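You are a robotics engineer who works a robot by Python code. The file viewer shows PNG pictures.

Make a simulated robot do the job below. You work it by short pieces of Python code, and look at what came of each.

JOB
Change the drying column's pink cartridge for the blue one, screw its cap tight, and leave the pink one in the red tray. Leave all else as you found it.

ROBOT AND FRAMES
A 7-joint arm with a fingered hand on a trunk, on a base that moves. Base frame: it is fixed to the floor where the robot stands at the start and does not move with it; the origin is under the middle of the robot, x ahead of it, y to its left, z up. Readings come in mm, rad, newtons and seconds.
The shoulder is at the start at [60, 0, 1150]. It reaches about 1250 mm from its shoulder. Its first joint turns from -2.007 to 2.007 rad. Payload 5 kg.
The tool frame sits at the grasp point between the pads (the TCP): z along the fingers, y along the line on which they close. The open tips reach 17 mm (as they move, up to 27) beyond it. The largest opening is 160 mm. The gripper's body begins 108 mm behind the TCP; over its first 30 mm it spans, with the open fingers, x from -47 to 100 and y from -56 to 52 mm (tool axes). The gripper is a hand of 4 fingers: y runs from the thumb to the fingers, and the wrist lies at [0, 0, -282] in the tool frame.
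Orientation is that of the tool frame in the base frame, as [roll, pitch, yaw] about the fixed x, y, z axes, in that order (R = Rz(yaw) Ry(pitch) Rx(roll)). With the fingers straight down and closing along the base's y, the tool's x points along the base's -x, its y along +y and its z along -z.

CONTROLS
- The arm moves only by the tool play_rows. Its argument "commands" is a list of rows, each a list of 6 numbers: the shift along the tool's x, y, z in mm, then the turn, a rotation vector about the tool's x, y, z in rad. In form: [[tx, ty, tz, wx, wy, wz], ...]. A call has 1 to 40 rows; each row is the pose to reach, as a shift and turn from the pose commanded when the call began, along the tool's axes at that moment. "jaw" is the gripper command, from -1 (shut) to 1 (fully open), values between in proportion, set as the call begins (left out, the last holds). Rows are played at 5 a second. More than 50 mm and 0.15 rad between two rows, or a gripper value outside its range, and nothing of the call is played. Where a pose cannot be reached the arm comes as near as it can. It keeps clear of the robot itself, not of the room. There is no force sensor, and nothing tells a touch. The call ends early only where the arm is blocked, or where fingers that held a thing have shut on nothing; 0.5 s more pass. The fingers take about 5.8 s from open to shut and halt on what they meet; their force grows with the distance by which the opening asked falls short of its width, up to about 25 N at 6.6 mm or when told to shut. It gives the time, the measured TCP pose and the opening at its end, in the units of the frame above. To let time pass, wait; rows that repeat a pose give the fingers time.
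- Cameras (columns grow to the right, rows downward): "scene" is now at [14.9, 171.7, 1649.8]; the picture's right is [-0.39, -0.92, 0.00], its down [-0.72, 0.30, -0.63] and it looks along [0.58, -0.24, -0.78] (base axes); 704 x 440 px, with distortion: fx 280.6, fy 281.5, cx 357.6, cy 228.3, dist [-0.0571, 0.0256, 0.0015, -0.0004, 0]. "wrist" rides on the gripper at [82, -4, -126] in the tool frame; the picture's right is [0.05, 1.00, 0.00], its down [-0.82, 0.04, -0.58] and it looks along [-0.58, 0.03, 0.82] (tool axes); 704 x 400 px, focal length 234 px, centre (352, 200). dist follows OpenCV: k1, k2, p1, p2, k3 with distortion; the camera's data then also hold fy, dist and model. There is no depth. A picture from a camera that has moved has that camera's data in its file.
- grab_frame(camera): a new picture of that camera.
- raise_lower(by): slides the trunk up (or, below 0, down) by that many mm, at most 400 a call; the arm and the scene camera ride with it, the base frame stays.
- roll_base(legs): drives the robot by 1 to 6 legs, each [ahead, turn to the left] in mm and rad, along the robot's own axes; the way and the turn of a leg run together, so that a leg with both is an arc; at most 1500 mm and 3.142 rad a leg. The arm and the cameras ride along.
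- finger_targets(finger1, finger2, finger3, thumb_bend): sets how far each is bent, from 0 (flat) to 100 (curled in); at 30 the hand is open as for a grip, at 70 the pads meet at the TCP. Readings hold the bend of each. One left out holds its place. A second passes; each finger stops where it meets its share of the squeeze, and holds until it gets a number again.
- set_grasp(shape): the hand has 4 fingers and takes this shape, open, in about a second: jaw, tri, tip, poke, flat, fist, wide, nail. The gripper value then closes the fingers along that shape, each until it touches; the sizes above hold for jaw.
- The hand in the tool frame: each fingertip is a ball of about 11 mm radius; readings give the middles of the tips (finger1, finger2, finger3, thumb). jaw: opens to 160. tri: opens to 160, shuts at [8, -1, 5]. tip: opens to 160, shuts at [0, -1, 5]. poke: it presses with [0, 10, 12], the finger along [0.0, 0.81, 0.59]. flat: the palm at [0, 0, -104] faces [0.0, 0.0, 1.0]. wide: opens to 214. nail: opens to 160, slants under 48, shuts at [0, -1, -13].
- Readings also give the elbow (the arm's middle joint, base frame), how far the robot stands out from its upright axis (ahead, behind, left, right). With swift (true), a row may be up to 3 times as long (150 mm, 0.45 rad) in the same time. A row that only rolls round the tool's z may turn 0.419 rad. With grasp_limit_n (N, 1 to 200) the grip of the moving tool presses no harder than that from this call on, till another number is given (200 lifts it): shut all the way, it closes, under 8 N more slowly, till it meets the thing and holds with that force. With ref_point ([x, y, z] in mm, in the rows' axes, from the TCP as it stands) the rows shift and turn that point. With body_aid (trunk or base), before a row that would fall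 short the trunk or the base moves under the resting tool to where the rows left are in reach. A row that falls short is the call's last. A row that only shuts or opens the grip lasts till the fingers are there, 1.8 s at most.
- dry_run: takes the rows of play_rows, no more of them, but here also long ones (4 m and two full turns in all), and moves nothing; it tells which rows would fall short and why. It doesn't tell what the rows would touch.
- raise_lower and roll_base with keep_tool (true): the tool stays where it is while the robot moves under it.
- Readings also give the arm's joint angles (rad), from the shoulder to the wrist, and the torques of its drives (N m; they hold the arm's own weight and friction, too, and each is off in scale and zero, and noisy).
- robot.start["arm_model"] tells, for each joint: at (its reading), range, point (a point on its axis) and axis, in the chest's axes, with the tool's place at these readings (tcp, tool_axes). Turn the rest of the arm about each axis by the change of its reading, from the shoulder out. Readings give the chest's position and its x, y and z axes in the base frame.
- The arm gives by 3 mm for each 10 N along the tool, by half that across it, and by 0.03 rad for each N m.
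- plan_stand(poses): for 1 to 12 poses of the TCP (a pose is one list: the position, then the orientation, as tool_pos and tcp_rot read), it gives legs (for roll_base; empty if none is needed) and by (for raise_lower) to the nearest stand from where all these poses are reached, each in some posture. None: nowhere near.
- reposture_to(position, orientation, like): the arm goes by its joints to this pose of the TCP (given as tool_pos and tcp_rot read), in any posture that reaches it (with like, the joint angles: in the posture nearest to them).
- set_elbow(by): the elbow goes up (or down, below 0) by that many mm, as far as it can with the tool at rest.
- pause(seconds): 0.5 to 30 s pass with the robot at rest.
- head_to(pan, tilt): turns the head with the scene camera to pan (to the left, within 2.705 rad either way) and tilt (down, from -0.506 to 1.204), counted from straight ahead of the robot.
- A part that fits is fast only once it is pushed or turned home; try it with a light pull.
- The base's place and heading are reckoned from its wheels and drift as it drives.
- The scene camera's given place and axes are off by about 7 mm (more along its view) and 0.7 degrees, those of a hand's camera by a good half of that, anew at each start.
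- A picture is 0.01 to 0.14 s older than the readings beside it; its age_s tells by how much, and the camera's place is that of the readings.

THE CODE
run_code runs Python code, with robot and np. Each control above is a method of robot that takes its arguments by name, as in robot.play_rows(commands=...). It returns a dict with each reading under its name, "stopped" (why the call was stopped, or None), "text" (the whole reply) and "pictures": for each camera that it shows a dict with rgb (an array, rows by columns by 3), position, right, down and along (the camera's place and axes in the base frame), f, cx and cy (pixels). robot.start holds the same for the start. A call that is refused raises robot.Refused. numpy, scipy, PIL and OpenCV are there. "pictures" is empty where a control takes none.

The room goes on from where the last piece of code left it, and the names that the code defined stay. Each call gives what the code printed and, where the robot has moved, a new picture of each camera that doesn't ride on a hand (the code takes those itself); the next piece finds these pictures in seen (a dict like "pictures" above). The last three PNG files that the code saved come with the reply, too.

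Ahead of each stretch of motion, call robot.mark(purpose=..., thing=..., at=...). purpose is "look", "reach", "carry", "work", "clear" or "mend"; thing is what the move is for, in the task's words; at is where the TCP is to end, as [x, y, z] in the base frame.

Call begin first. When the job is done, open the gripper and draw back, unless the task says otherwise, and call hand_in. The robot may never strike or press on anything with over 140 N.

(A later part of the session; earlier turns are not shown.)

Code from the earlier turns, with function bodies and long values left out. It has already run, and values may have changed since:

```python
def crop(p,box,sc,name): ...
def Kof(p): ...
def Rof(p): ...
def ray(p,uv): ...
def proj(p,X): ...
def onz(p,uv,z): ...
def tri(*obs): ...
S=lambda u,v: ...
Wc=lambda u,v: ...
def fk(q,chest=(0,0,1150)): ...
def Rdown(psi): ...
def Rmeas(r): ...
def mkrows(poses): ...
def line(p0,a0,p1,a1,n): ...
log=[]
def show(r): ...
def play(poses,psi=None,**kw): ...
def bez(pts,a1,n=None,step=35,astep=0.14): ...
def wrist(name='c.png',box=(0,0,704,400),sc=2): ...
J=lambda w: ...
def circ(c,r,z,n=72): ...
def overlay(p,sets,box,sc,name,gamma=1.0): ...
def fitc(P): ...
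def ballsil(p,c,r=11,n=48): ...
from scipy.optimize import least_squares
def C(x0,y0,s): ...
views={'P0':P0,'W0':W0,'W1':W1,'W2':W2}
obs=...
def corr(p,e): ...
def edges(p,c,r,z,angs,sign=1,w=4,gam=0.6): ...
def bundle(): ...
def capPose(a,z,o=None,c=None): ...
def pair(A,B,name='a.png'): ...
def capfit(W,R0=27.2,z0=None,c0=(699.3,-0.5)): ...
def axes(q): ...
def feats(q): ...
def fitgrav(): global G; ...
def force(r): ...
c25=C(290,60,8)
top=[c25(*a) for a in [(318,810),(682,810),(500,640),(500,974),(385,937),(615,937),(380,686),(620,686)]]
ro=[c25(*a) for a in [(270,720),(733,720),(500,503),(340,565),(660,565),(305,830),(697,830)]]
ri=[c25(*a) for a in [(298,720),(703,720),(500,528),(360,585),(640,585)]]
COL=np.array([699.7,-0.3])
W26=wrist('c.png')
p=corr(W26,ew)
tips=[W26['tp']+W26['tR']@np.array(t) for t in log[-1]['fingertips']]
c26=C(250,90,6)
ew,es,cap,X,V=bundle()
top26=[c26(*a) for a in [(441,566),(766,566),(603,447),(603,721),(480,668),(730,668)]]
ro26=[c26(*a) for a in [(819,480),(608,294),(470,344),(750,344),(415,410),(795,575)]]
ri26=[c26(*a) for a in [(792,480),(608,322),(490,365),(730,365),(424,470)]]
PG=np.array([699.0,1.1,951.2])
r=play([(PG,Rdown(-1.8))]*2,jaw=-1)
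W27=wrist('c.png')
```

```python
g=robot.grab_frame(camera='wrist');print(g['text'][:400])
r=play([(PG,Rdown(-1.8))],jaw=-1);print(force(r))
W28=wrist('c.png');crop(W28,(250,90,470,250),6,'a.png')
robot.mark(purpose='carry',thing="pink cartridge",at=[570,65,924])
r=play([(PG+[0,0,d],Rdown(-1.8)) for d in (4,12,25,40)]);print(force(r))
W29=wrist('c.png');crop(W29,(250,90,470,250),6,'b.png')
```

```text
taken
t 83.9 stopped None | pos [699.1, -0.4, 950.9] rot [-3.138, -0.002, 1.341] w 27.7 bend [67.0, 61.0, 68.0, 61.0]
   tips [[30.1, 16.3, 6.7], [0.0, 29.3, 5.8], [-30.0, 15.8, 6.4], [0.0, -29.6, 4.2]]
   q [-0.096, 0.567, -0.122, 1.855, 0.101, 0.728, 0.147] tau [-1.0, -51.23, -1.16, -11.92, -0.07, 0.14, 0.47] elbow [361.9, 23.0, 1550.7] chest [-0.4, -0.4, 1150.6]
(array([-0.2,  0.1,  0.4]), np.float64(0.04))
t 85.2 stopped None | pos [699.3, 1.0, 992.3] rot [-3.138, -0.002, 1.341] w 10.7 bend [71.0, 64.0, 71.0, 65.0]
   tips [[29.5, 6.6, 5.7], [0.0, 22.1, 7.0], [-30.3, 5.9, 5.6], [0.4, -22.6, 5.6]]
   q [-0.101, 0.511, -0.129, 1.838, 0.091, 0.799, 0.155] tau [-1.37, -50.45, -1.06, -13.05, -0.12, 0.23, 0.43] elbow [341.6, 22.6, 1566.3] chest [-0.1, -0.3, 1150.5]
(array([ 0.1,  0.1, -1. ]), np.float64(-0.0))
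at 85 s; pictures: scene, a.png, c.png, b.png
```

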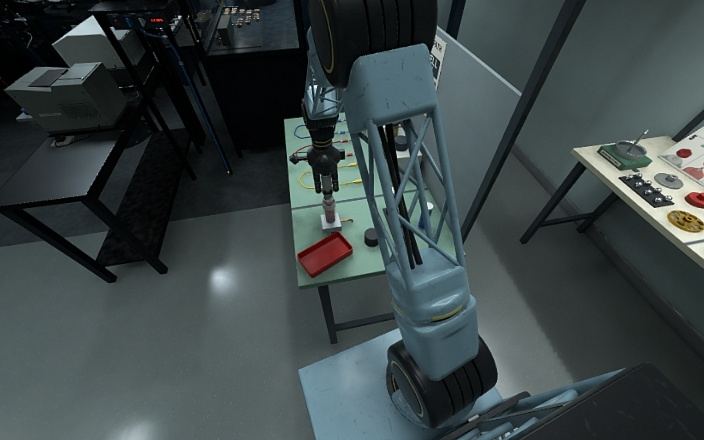

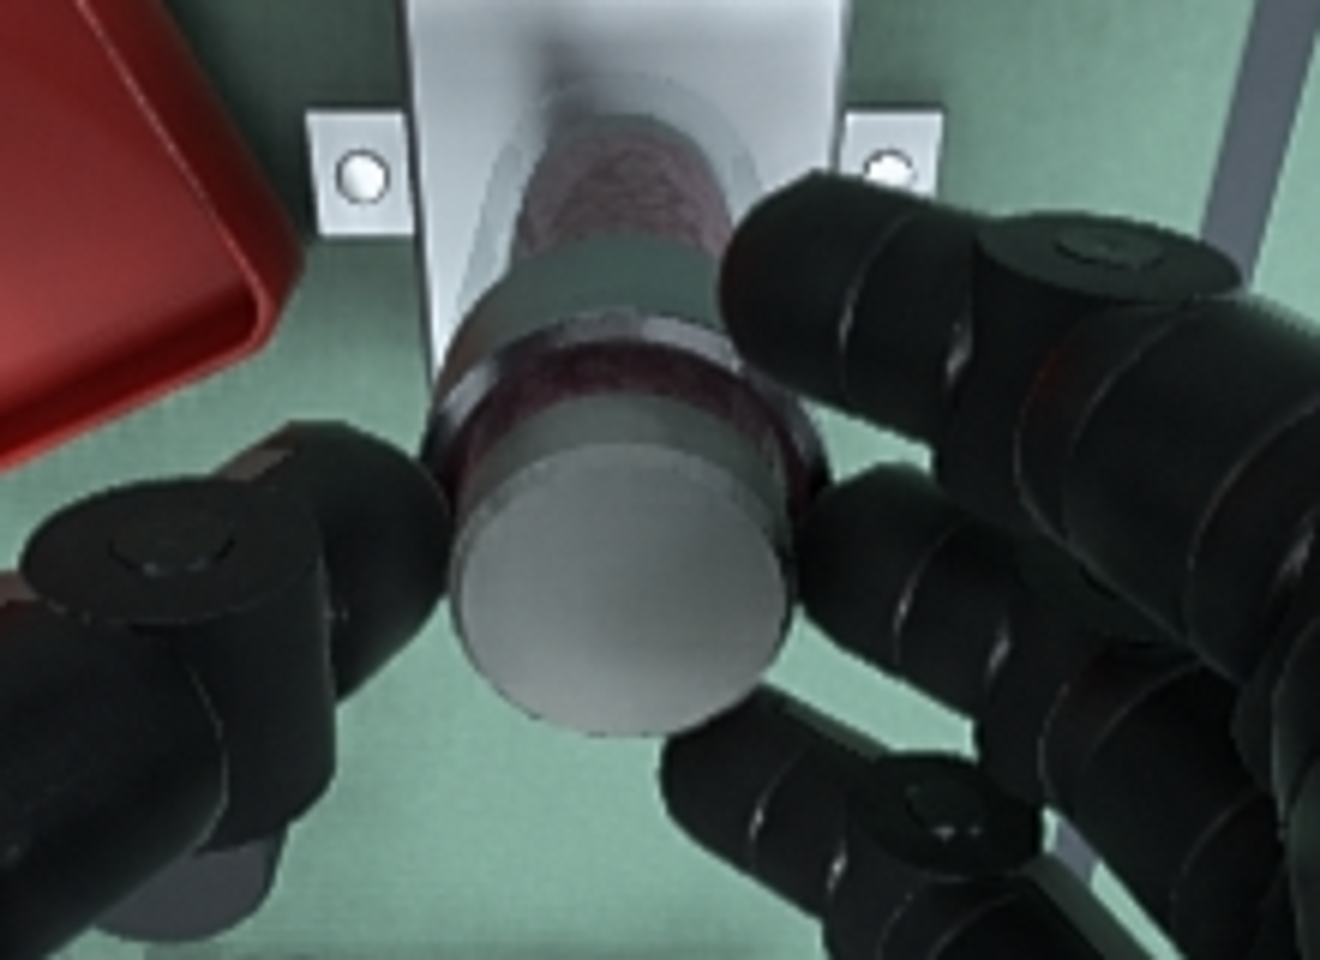

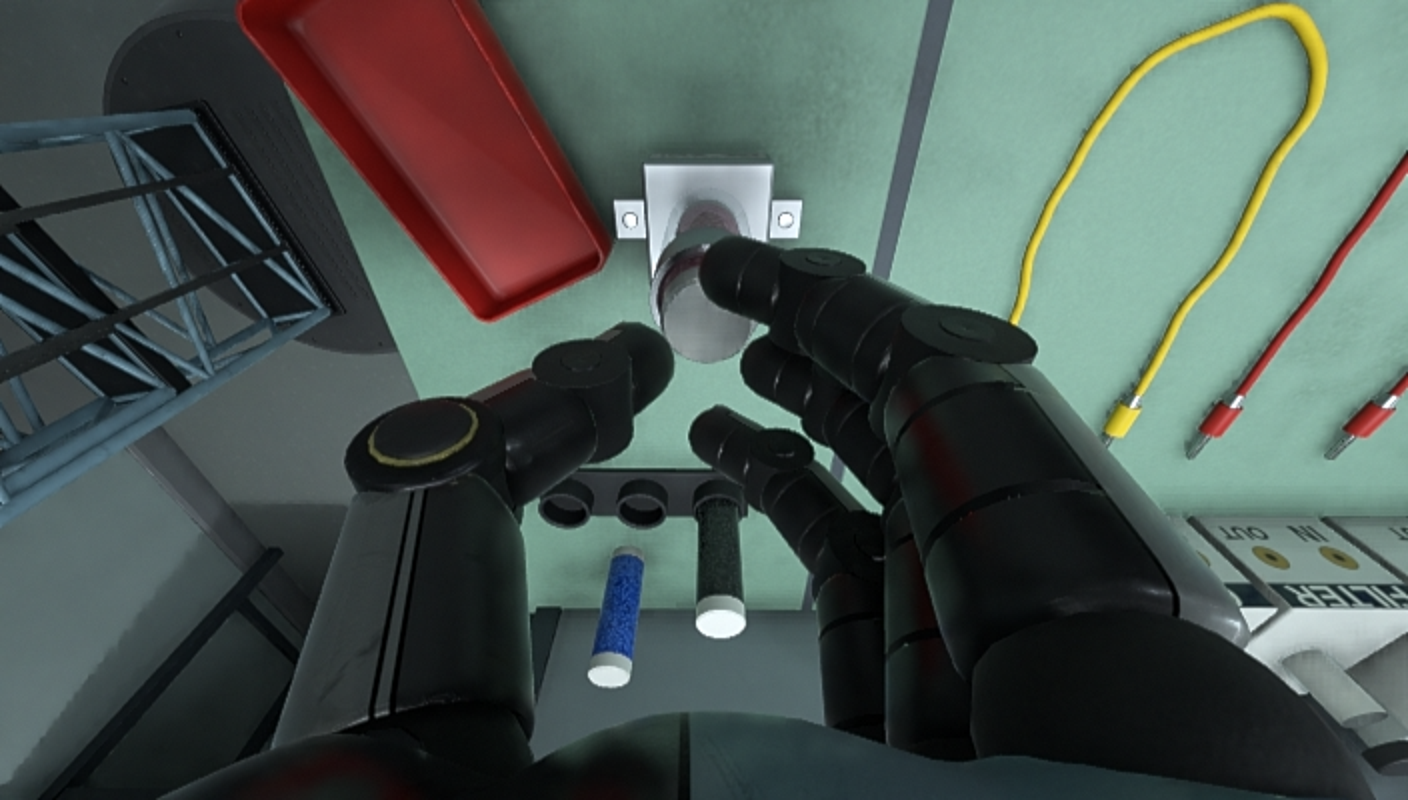

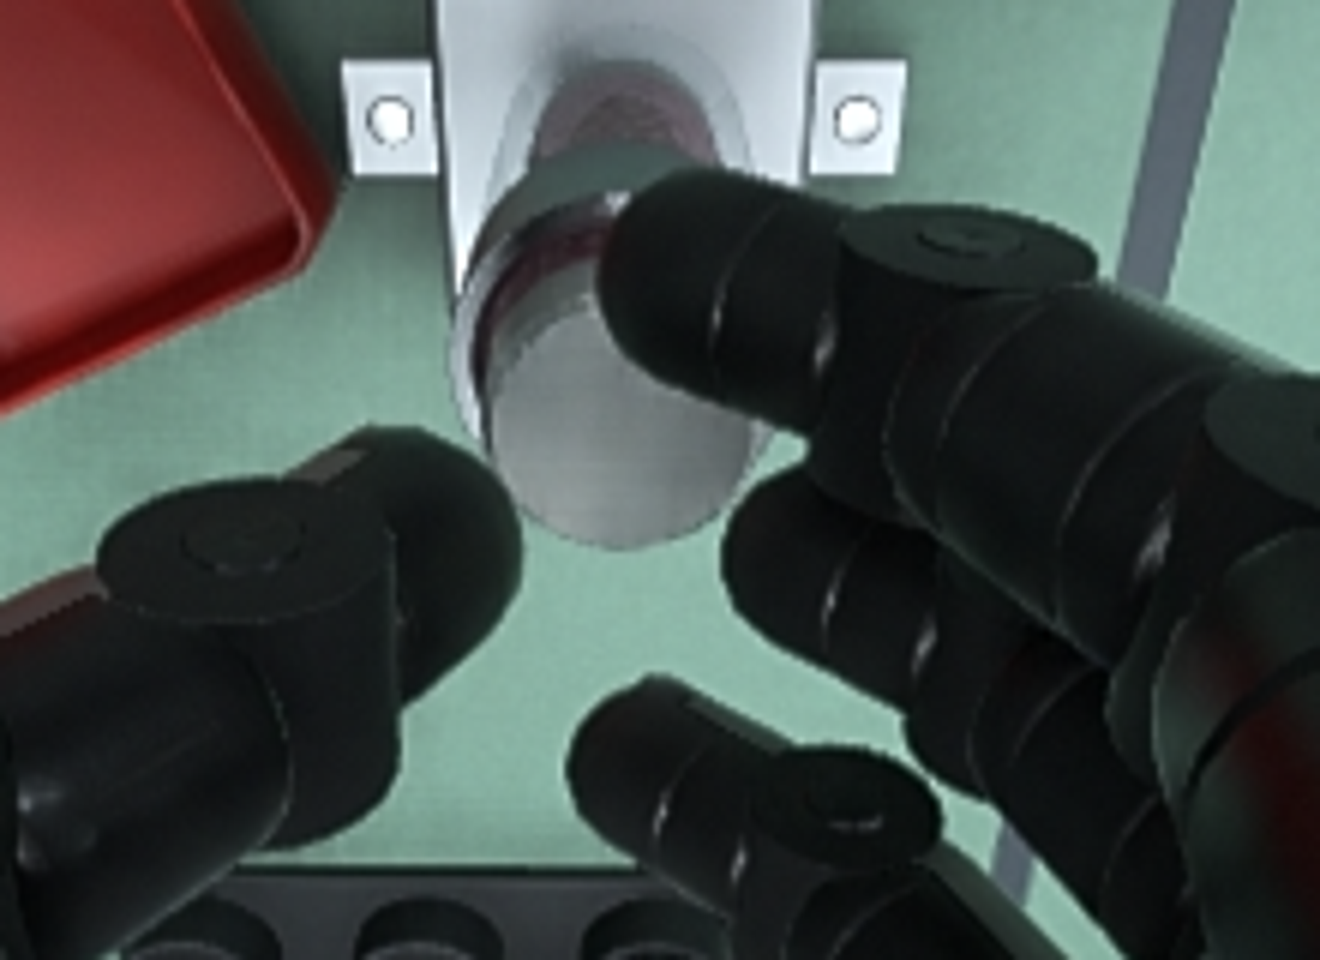

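```python
robot.mark(purpose='mend',thing="pink cartridge",at=[699,1,951])
r=robot.set_grasp(shape='tip');log.append(r);show(r)
r=play([(PG+[0,0,d],Rdown(-1.8)) for d in (30,20,11,4,0)],jaw=J(50));print(force(r))
W30=wrist('c.png')
```

```text
t 86.4 stopped None | pos [699.2, 0.8, 992.3] rot [-3.138, -0.002, 1.341] w 160.1 bend [9.0, 31.0, 9.0, 31.0]
   tips [[29.8, 116.5, -9.1], [0.8, 87.4, 7.6], [-29.9, 117.2, -7.8], [0.3, -85.0, 7.9]]
   q [-0.101, 0.513, -0.129, 1.838, 0.091, 0.799, 0.155] tau [-1.29, -50.24, -0.92, -12.4, -0.07, -0.01, 0.45] elbow [341.6, 22.6, 1566.3] chest [-0.4, -0.4, 1150.6]
t 87.9 stopped None | pos [699.4, 0.2, 952.3] rot [-3.138, -0.002, 1.341] w 91.9 bend [1.0, 50.0, 1.0, 44.0]
   tips [[30.2, 124.4, -14.6], [0.2, 49.8, 6.8], [-29.9, 124.9, -14.5], [0.2, -62.9, 3.9]]
   q [-0.093, 0.565, -0.12, 1.855, 0.101, 0.728, 0.147] tau [-1.28, -52.05, -1.12, -11.6, -0.02, -0.06, 0.48] elbow [365.0, 23.1, 1547.3] chest [-0.4, -0.4, 1150.6]
(array([-0.8, -0.1,  0.5]), np.float64(0.05))
at 88 s; pictures: scene, c.png
```

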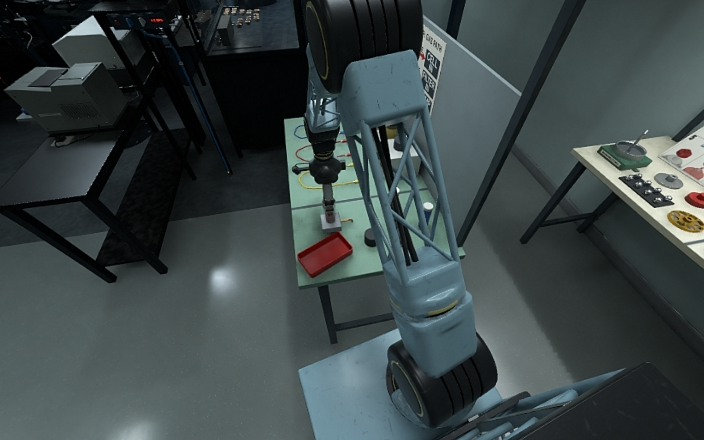

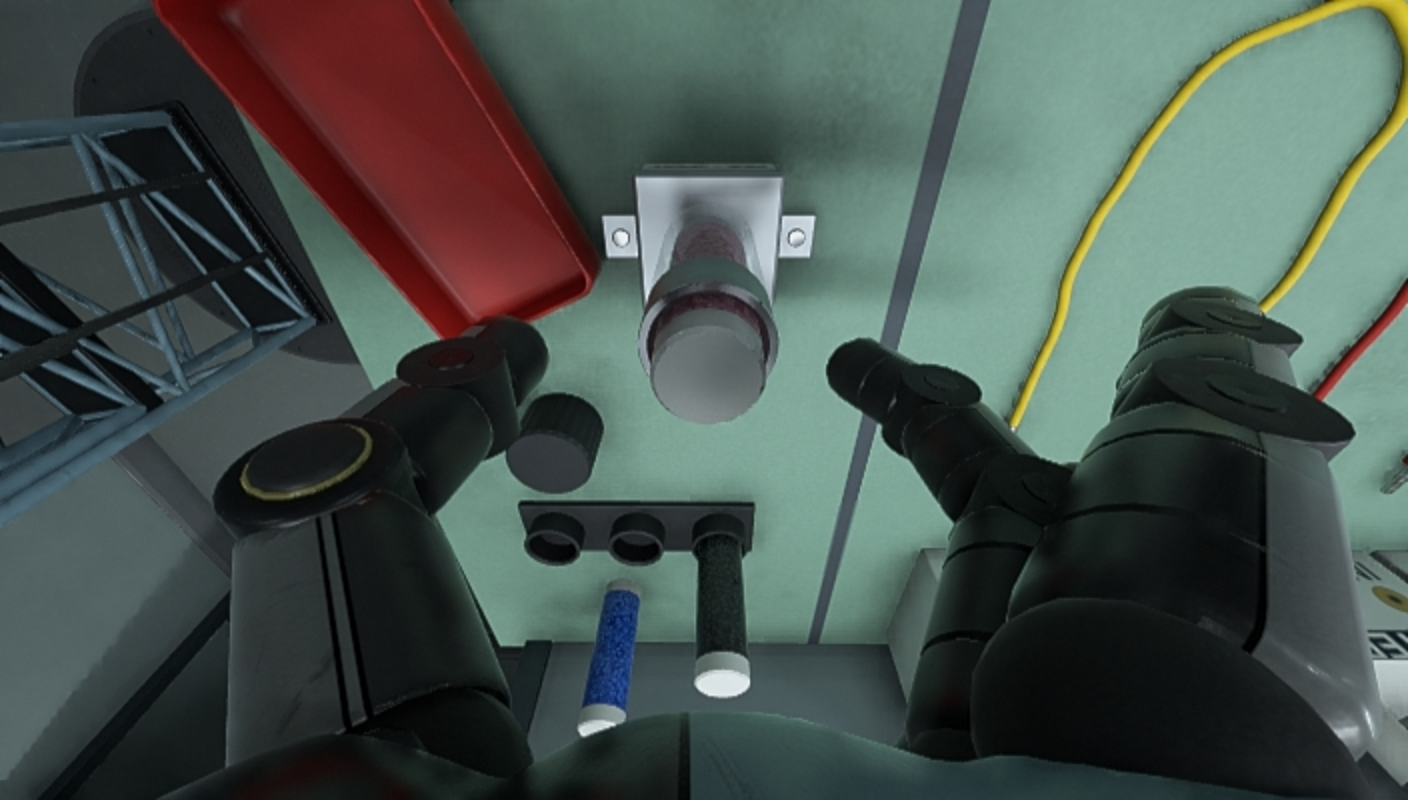

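```python
r=play([(PG,Rdown(-1.8))],jaw=-1);print(force(r))
r=robot.pause(seconds=1.0);log.append(r);show(r);print(force(r))
W31=wrist('c.png');crop(W31,(250,90,470,250),6,'a.png')
print(r['text'])
```

```text
t 90.4 stopped None | pos [699.8, -0.2, 950.3] rot [3.14, 0.0, 1.339] w 31.7 bend [14.0, 63.0, 12.0, 62.0]
   tips [[30.2, 108.8, -2.0], [-0.1, 25.7, 6.1], [-30.5, 113.0, -6.1], [-0.1, -26.3, 2.8]]
   q [-0.094, 0.564, -0.122, 1.857, 0.099, 0.723, 0.148] tau [-1.95, -50.77, -0.06, -9.22, 0.03, 1.44, 0.49] elbow [361.2, 26.3, 1548.5] chest [-0.1, -0.5, 1150.6]
(array([ 4.3, -1. , -0.1]), np.float64(0.06))
t 91.4 stopped None | pos [699.8, -0.2, 950.3] rot [3.14, 0.0, 1.339] w 31.7 bend [22.0, 63.0, 27.0, 62.0]
   tips [[30.1, 101.0, 1.9], [-0.1, 25.7, 6.1], [-29.4, 94.2, 3.5], [-0.1, -26.3, 2.8]]
   q [-0.094, 0.564, -0.122, 1.857, 0.099, 0.723, 0.148] tau [-1.96, -50.4, -0.18, -9.43, 0.1, 1.54, 0.43] elbow [361.2, 23.3, 1552.6] chest [-0.1, -0.5, 1150.6]
(array([ 4.6, -1.3, -0.2]), np.float64(-0.0))
time: 91.4
tool_pos: [699.8, -0.2, 950.3]
tcp_rot: [3.14, 0.0, 1.339]
grip_width: 31.7
shape: tip
bend: [22.0, 63.0, 27.0, 62.0]
fingertips: [[30.1, 101.0, 1.9], [-0.1, 25.7, 6.1], [-29.4, 94.2, 3.5], [-0.1, -26.3, 2.8]]
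joint angles: [-0.094, 0.564, -0.122, 1.857, 0.099, 0.723, 0.148]
joint torques: [-1.96, -50.4, -0.18, -9.43, 0.1, 1.54, 0.43]
elbow: [361.2, 23.3, 1552.6]
trunk travel left (down, up): [-505.0, 485.0]
robot x, y, heading: [-0.1, -2.9, -0.003]
stands out: [821.0, 310.0, 350.0, 350.0]
chest position: [-0.1, -0.5, 1150.6]
chest axes: [[1.0, 0.0, -0.0003], [0.0, 1.0, 0.0], [0.0003, 0.0, 1.0]]
head pan, tilt: [-0.398, 0.89]
at 91 s; pictures: scene, c.png, a.png
```

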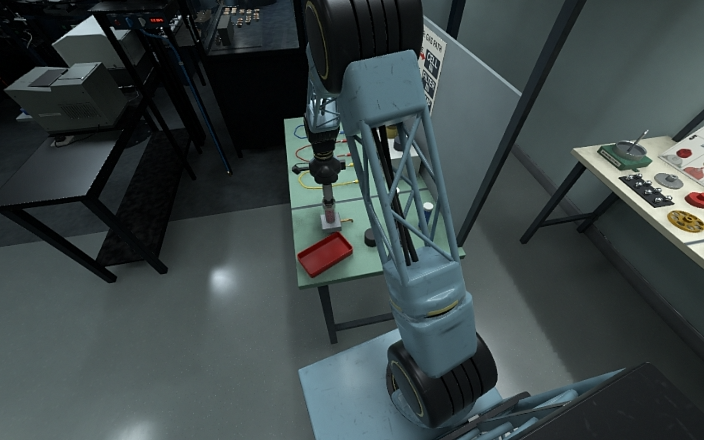

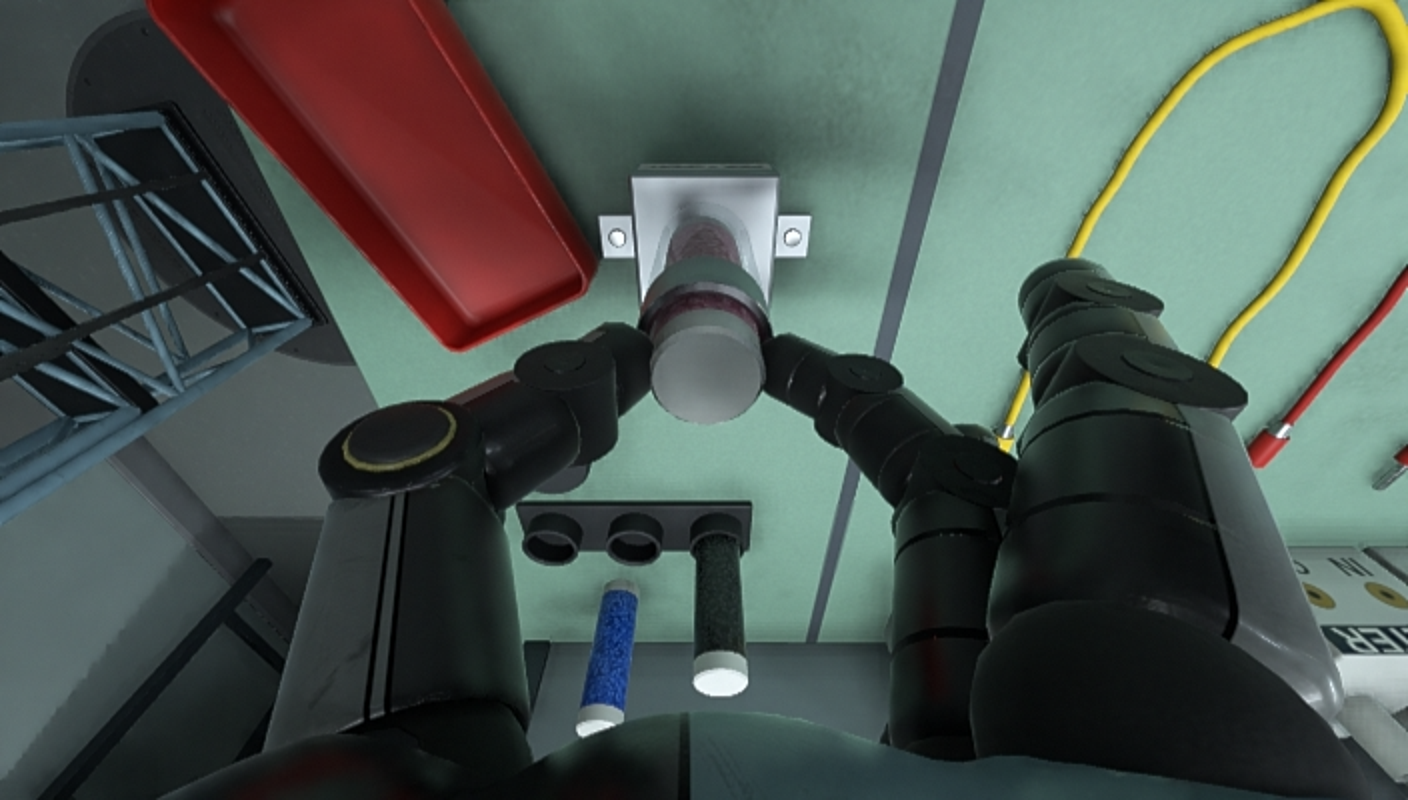

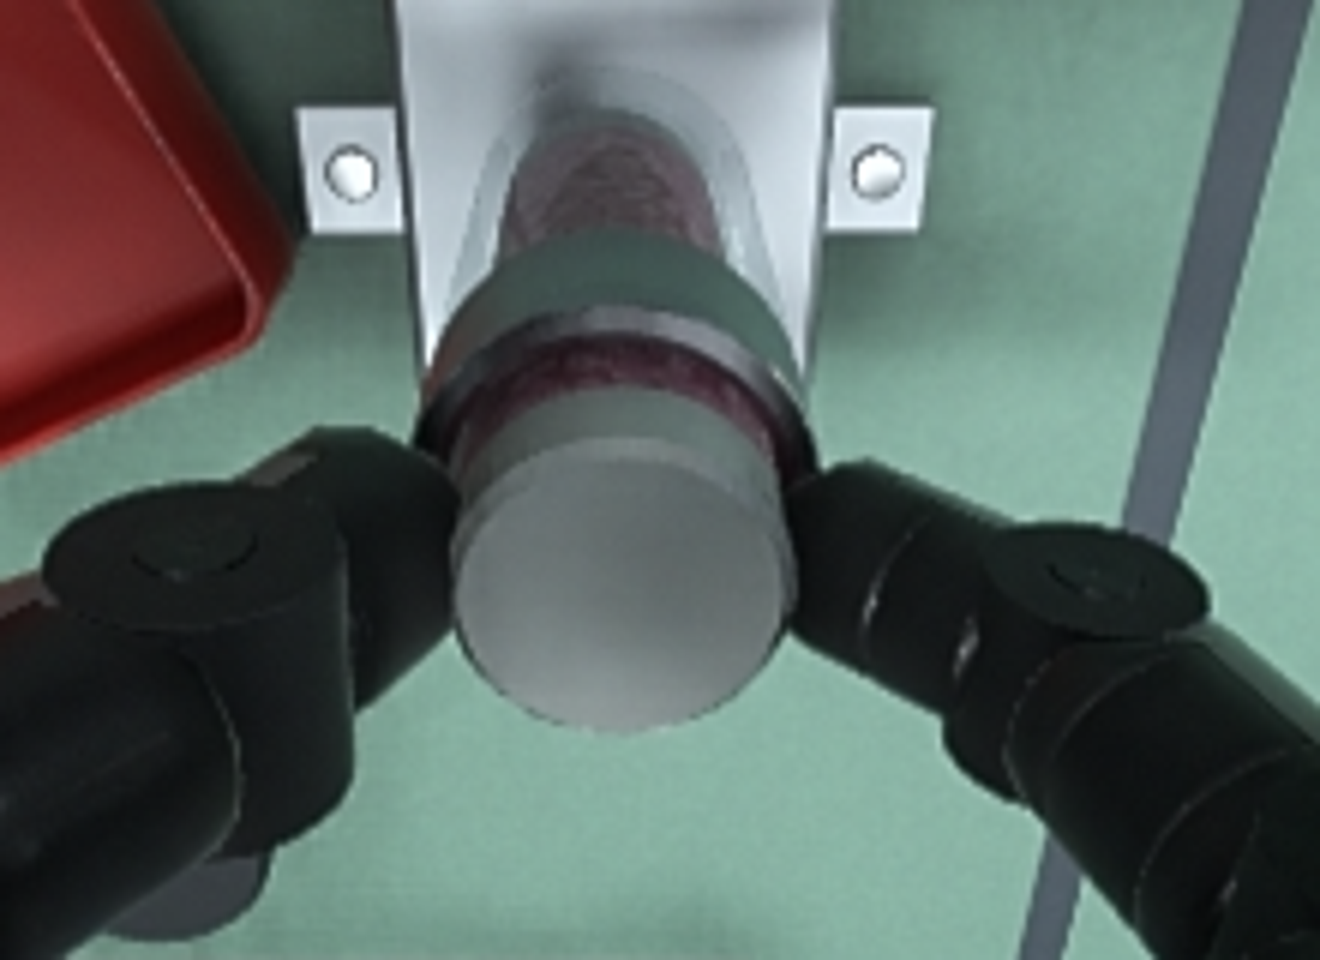

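```python
robot.mark(purpose='carry',thing="pink cartridge",at=[570,65,924])
r=play([(PG+[0.4,-0.4,d],Rdown(-1.8)) for d in (4,12,25,40)]);print(force(r))
W32=wrist('c.png');crop(W32,(250,90,470,250),6,'a.png')
```

```text
t 92.7 stopped None | pos [700.7, 0.0, 990.5] rot [-3.141, -0.002, 1.341] w 30.9 bend [23.0, 63.0, 27.0, 62.0]
   tips [[29.5, 99.4, 3.1], [-0.1, 25.7, 6.1], [-29.9, 94.4, 4.6], [-0.1, -28.6, 2.6]]
   q [-0.099, 0.513, -0.127, 1.836, 0.089, 0.799, 0.155] tau [-1.46, -51.01, -1.14, -12.98, -0.11, 0.25, 0.5] elbow [340.9, 24.4, 1562.8] chest [-0.2, -0.3, 1150.5]
(array([ 0.2,  0.1, -1.5]), np.float64(0.07))
at 93 s; pictures: scene, c.png, a.png
```

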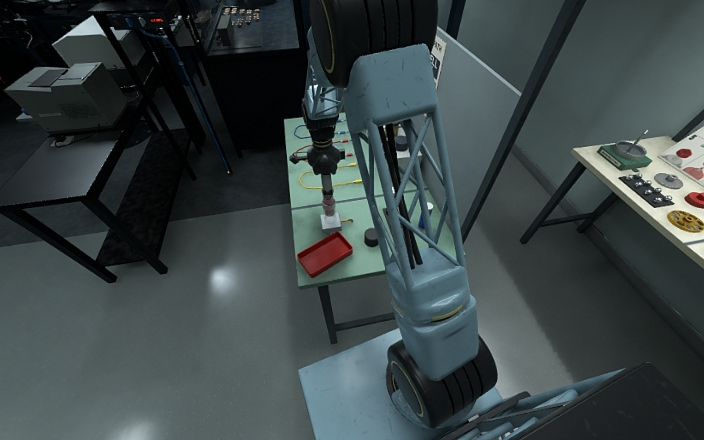

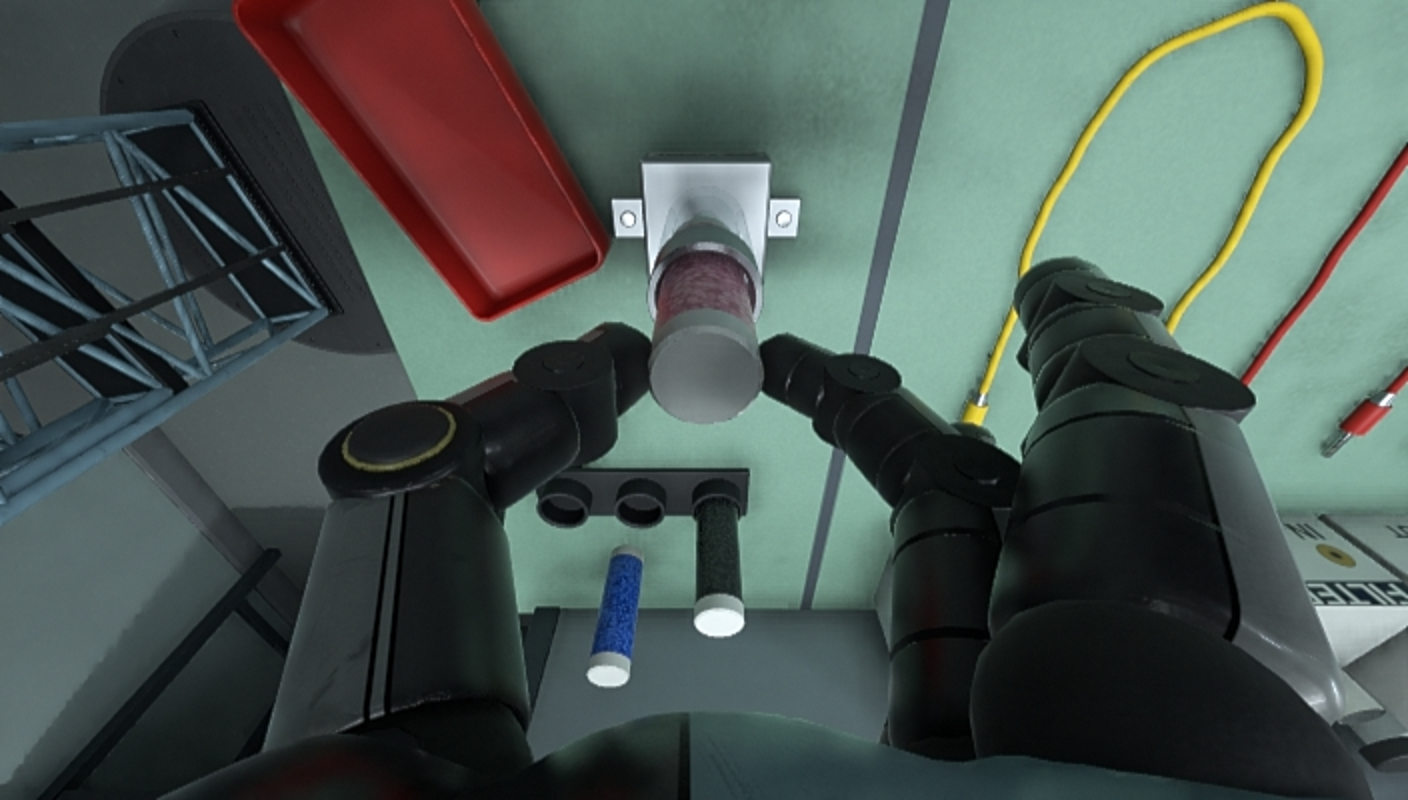

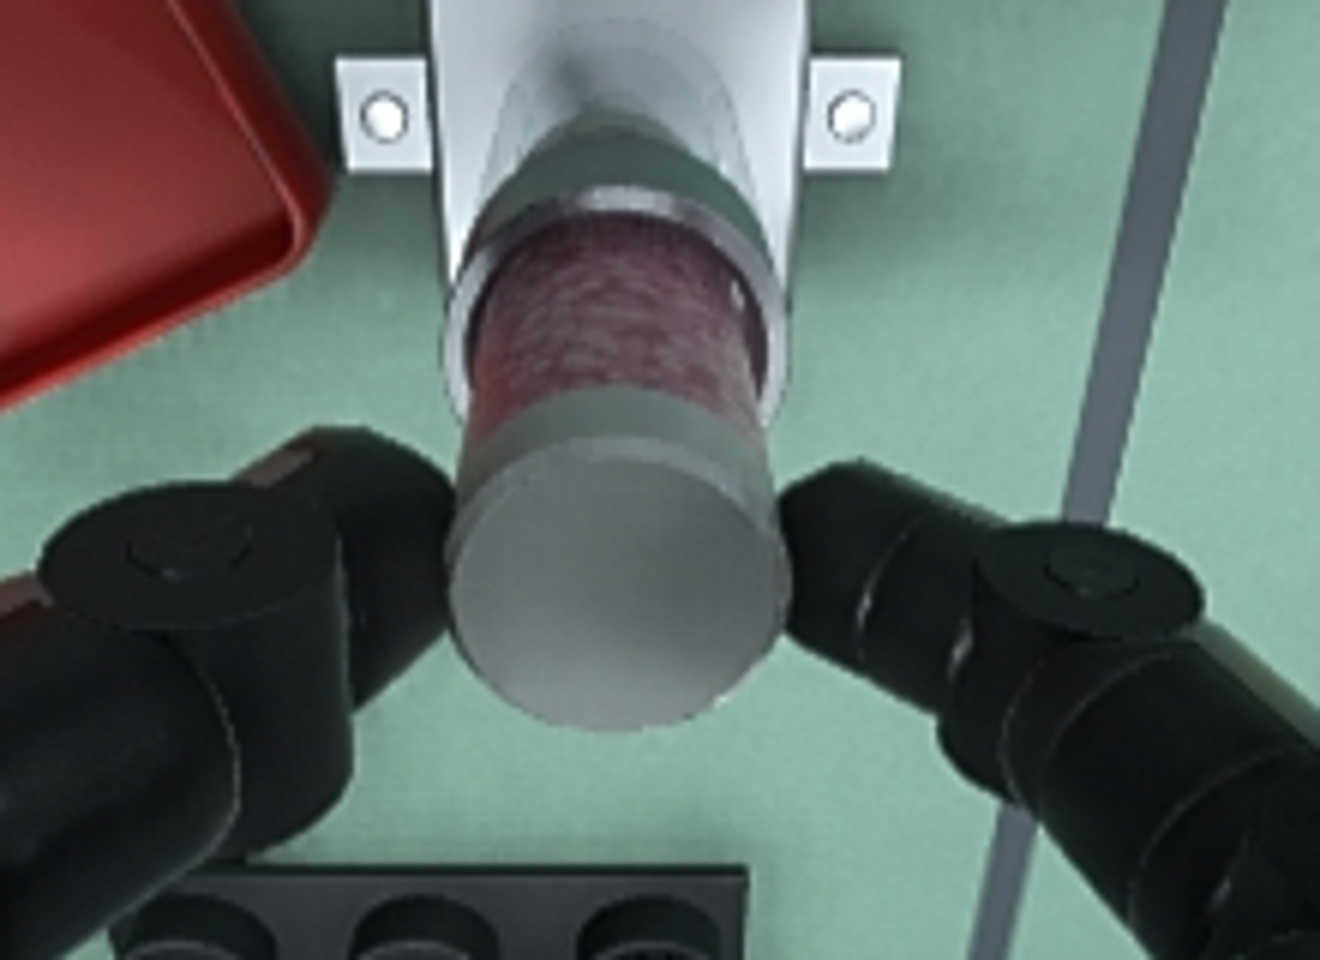

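```python
r=play([(PG+[0.4,-0.4,d],Rdown(-1.8)) for d in (52,70,90,108,121)]);print(force(r))
W33=wrist('c.png');crop(W33,(250,70,470,230),6,'a.png')
P33=robot.grab_frame(camera='scene')['pictures']['scene'];crop(P33,(295,160,375,245),10,'b.png')
q=corr(W33,ew)
```

```text
t 94.2 stopped None | pos [700.7, -1.9, 1071.6] rot [-3.139, -0.002, 1.341] w 30.9 bend [23.0, 63.0, 27.0, 62.0]
   tips [[29.5, 99.4, 3.1], [-0.1, 25.7, 6.1], [-29.9, 94.4, 4.6], [-0.1, -28.6, 2.6]]
   q [-0.105, 0.421, -0.136, 1.78, 0.072, 0.948, 0.169] tau [-1.29, -48.53, -0.77, -14.39, 0.0, 0.12, 0.49] elbow [301.8, 20.1, 1587.7] chest [-0.2, -0.4, 1150.5]
(array([-0.3, -0.2, -1.3]), np.float64(0.06))
at 94 s; pictures: scene, c.png, a.png, b.png
```

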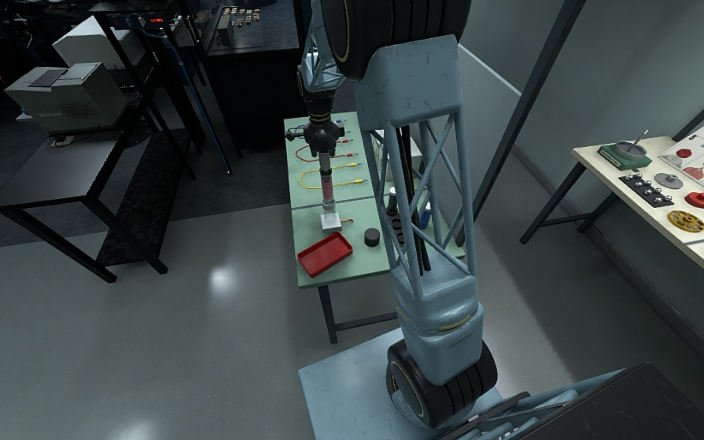

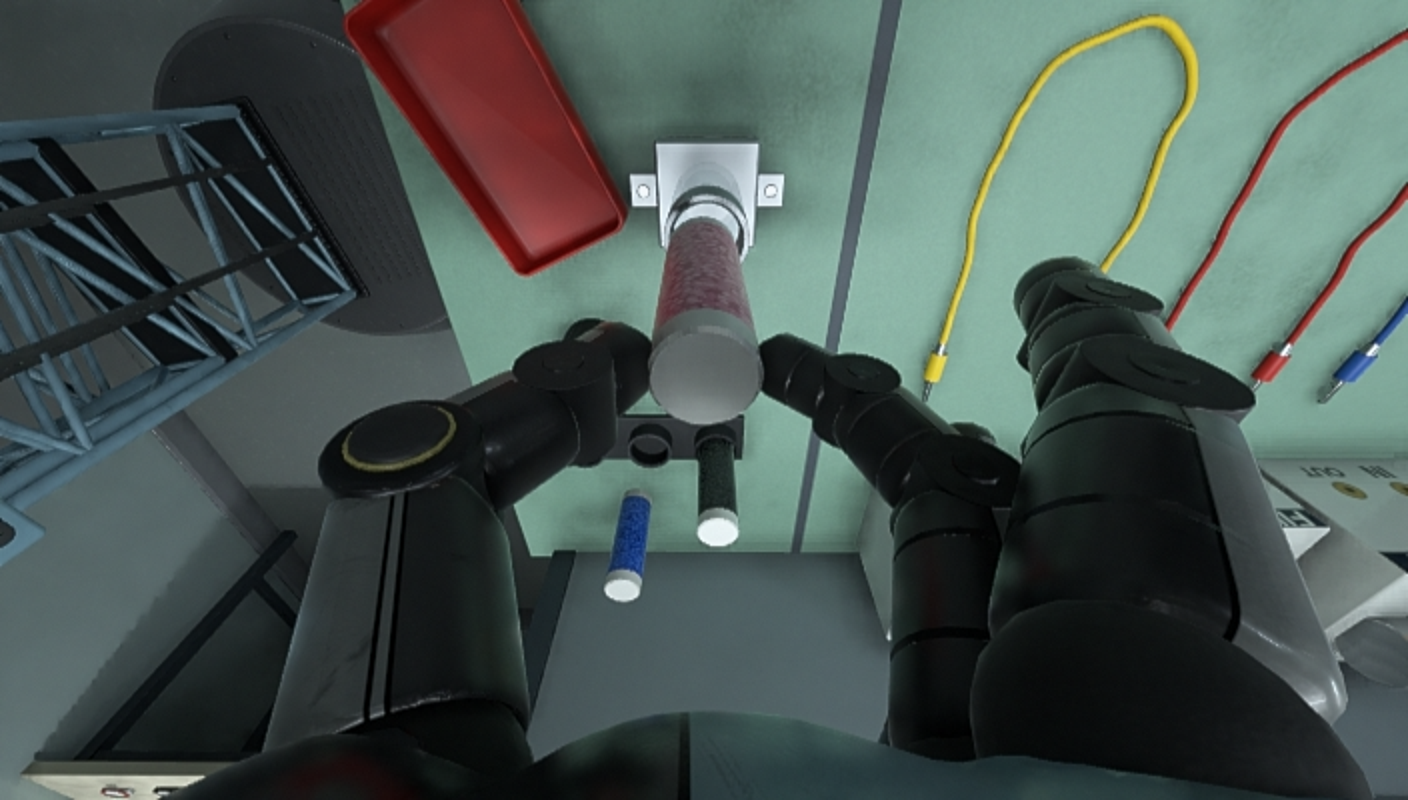

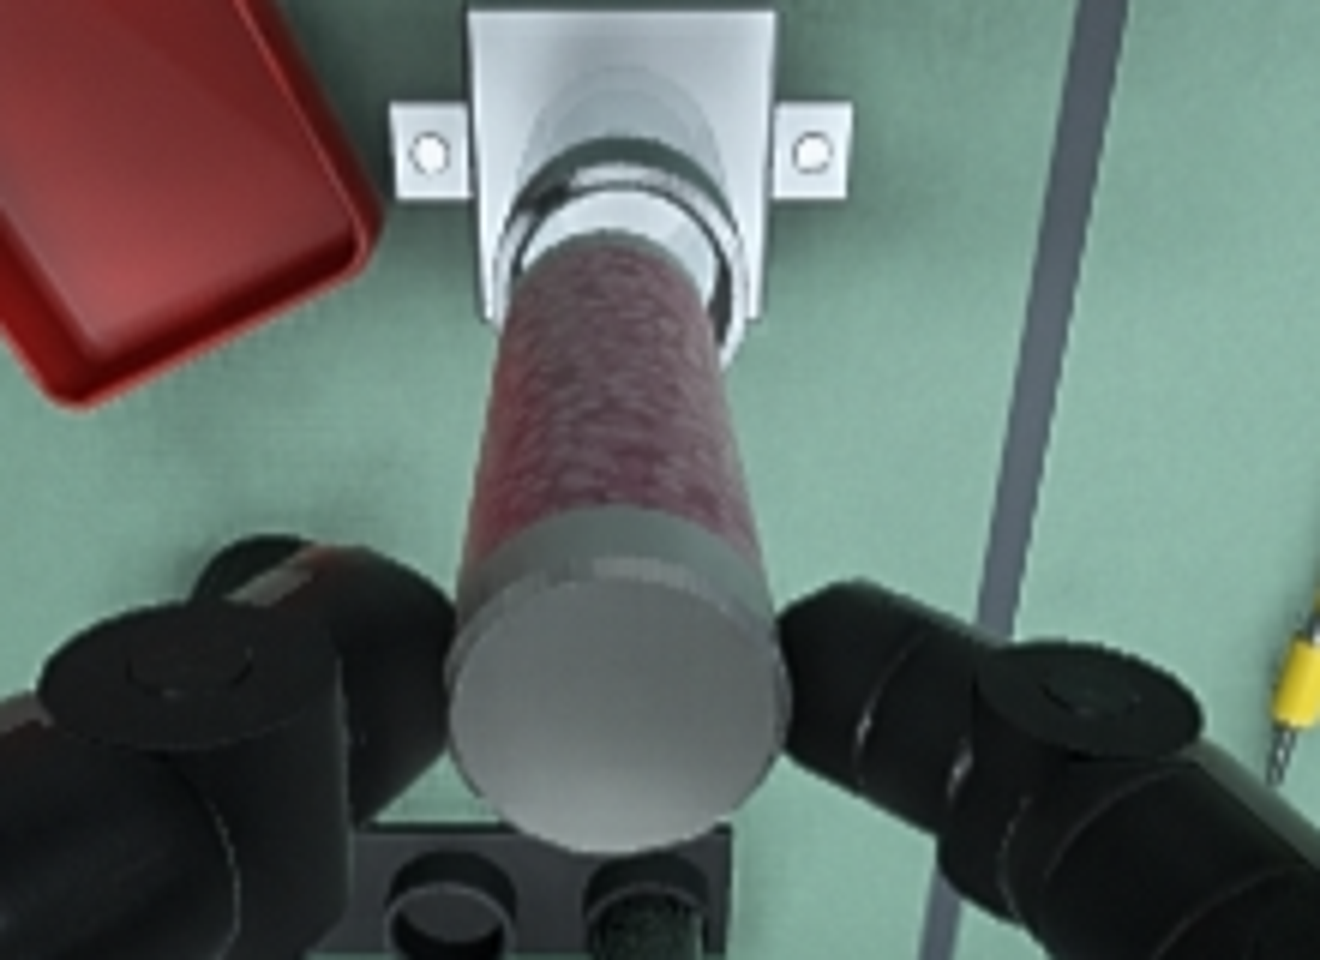

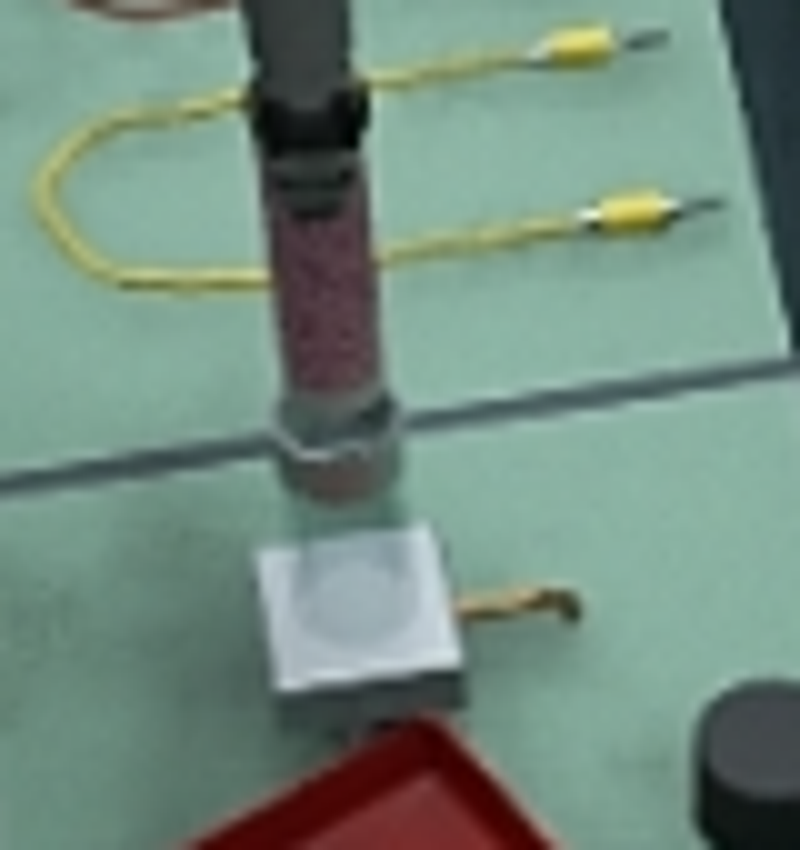

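```python
TR=np.array([568,65])
poses=bez([[660,20,1090],[*TR,1085],[*TR,1040],[*TR,950]],-1.8,step=28)+[(np.array([*TR,z]),Rdown(-1.8)) for z in (938,930,926)]
print(np.array([p for p,R in poses]))
r=play(poses);f=force(r);print(f)
for z in (923.5,921.5,919.5):
    if f[0][2]>1.2:break
    r=play([(np.array([*TR,z]),Rdown(-1.8))]);f=force(r);print(f)
W34=wrist('c.png');crop(W34,(250,70,470,230),6,'a.png')
```

```text
[[ 676.069   12.123 1078.794]
 [ 652.016   23.895 1080.526]
 [ 628.038   35.628 1077.867]
 [ 605.184   46.81  1069.501]
 [ 586.16    56.117 1053.273]
 [ 574.553   61.795 1029.912]
 [ 569.627   64.204 1003.667]
 [ 568.174   64.915  976.862]
 [ 568.      65.     950.   ]
 [ 568.      65.     938.   ]
 [ 568.      65.     930.   ]
 [ 568.      65.     926.   ]]
t 97.1 stopped None | pos [567.3, 64.9, 925.3] rot [-3.139, -0.002, 1.339] w 31.1 bend [23.0, 63.0, 27.0, 62.0]
   tips [[29.5, 99.4, 3.1], [-0.1, 25.7, 6.1], [-29.9, 94.4, 4.6], [-0.1, -28.6, 2.6]]
   q [-0.201, 0.433, -0.086, 2.192, 0.077, 0.522, 0.288] tau [-1.06, -42.63, -0.06, -9.38, -0.04, -0.06, 0.45] elbow [304.3, 44.3, 1588.7] chest [-0.5, -0.4, 1150.6]
(array([-0.8, -0.1, -0.1]), np.float64(0.02))
t 97.6 stopped None | pos [567.2, 64.7, 924.8] rot [-3.141, -0.002, 1.341] w 31.1 bend [23.0, 63.0, 27.0, 62.0]
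   tips [[29.5, 99.4, 3.1], [-0.2, 23.7, 5.9], [-29.9, 94.4, 4.6], [-0.1, -28.6, 2.6]]
   q [-0.199, 0.433, -0.086, 2.194, 0.077, 0.518, 0.286] tau [-1.22, -39.69, -0.45, -8.65, -0.11, -0.04, 0.5] elbow [304.3, 44.3, 1588.7] chest [-0.6, -0.3, 1150.7]
(array([-0.8,  0.3,  4.5]), np.float64(0.07))
at 98 s; pictures: scene, c.png, a.png
```

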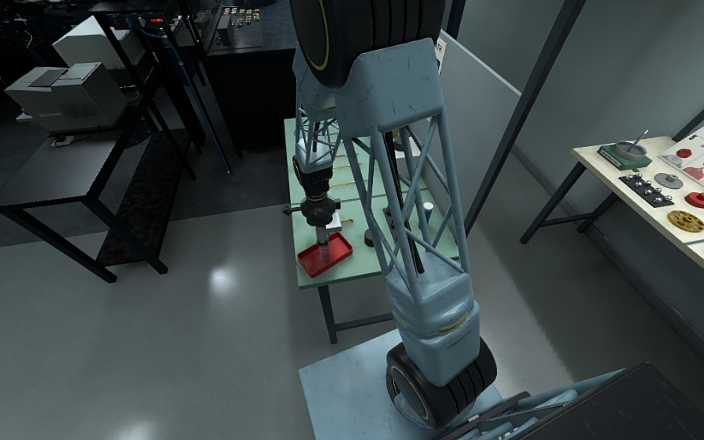

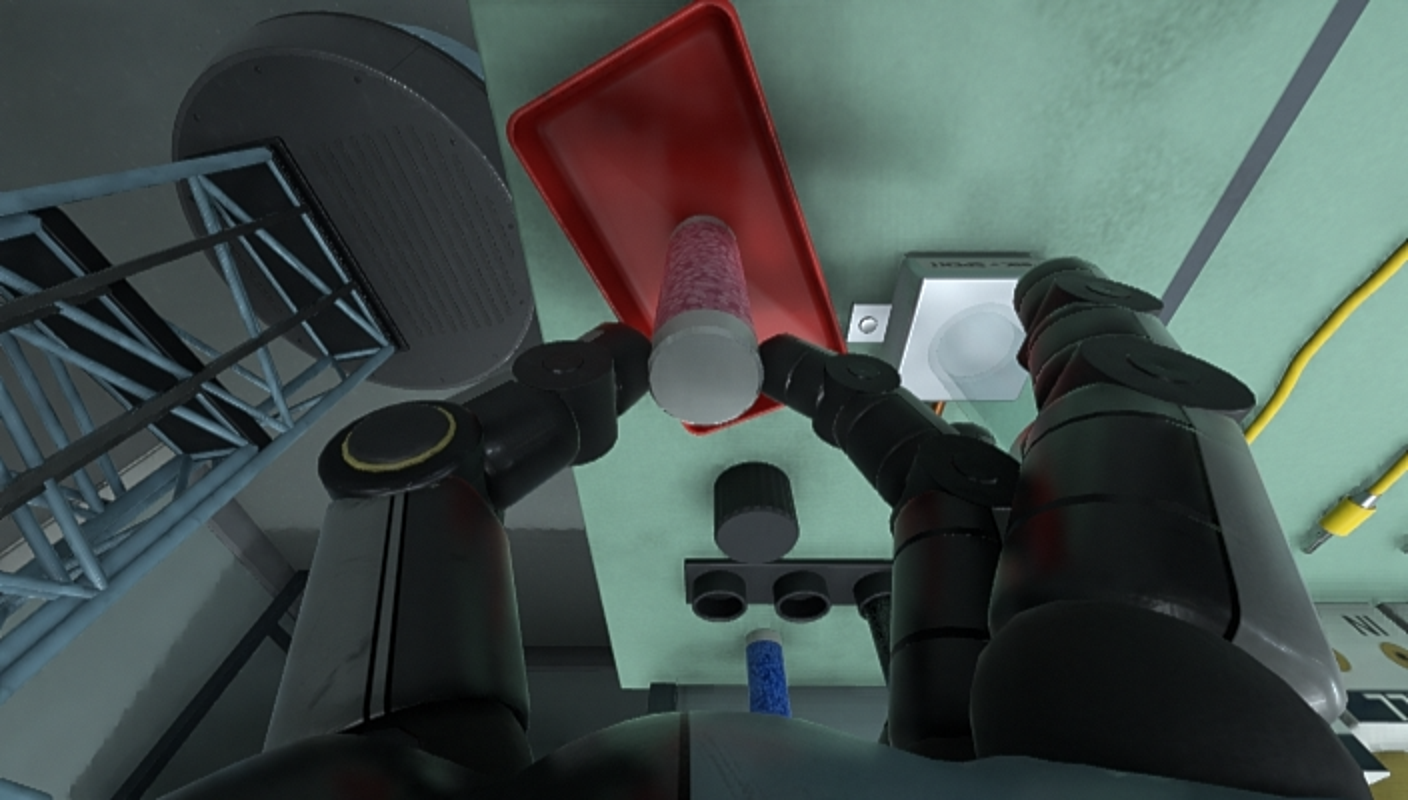

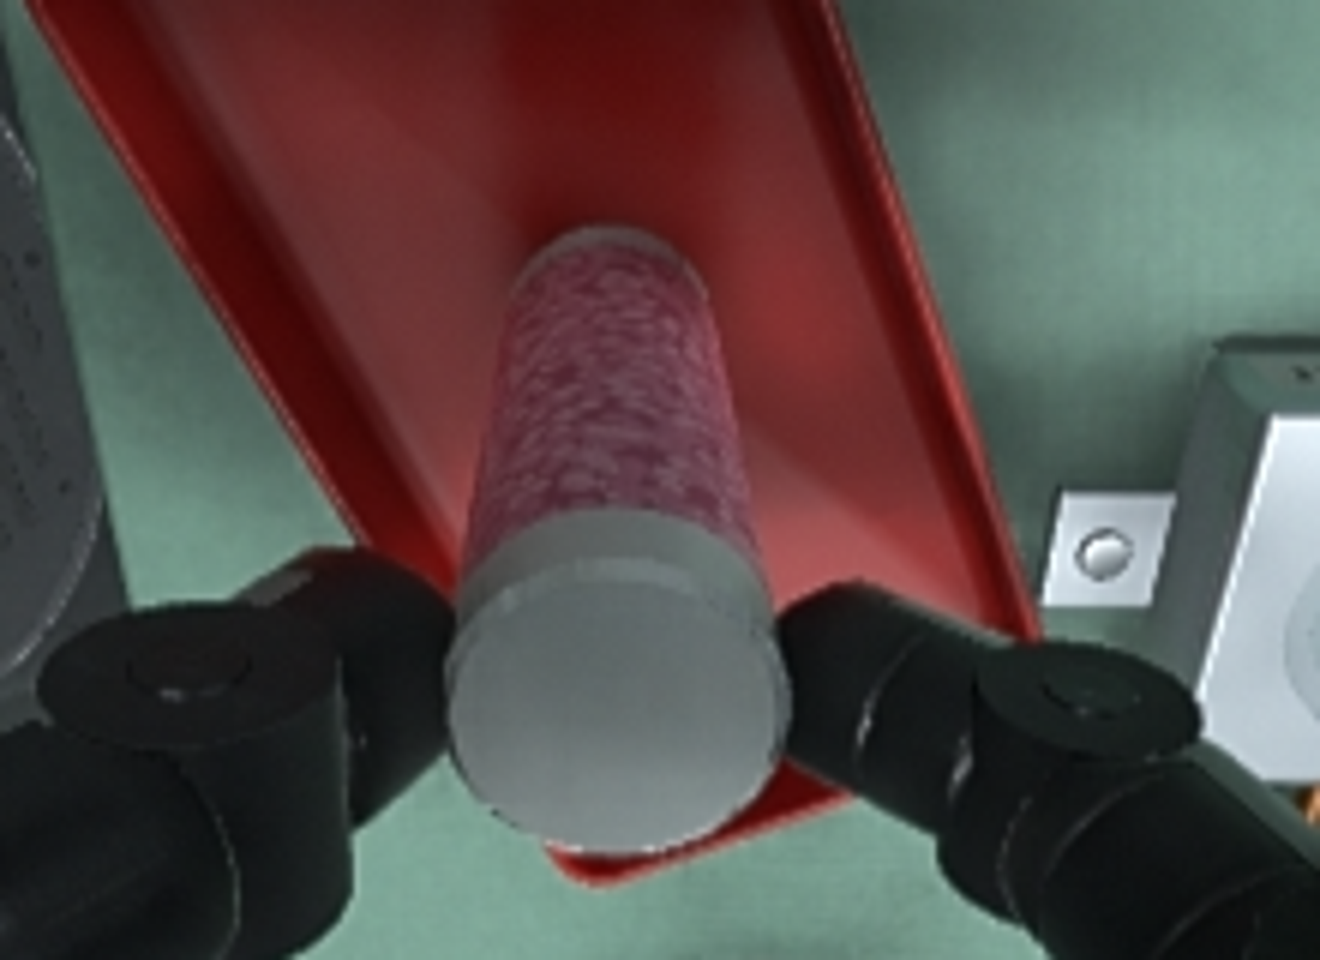

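```python
robot.mark(purpose='clear',thing="pink cartridge",at=[568,65,924])
r=robot.finger_targets(finger2=53,thumb_bend=53);log.append(r);show(r);print(force(r))
W35=wrist('c.png')
```

```text
t 98.6 stopped None | pos [568.8, 66.1, 923.3] rot [-3.139, -0.002, 1.341] w 134.0 bend [24.0, 54.0, 27.0, 52.0]
   tips [[29.5, 98.8, 2.6], [0.2, 42.9, 5.4], [-29.9, 94.4, 4.6], [-0.2, -48.2, 4.0]]
   q [-0.199, 0.436, -0.086, 2.194, 0.077, 0.517, 0.286] tau [-1.36, -42.08, -0.2, -9.54, -0.07, 0.07, 0.44] elbow [305.9, 49.1, 1588.3] chest [-0.4, -0.4, 1150.6]
(array([-0.4, -0. , -0.1]), np.float64(0.01))
at 99 s; pictures: scene, c.png
```

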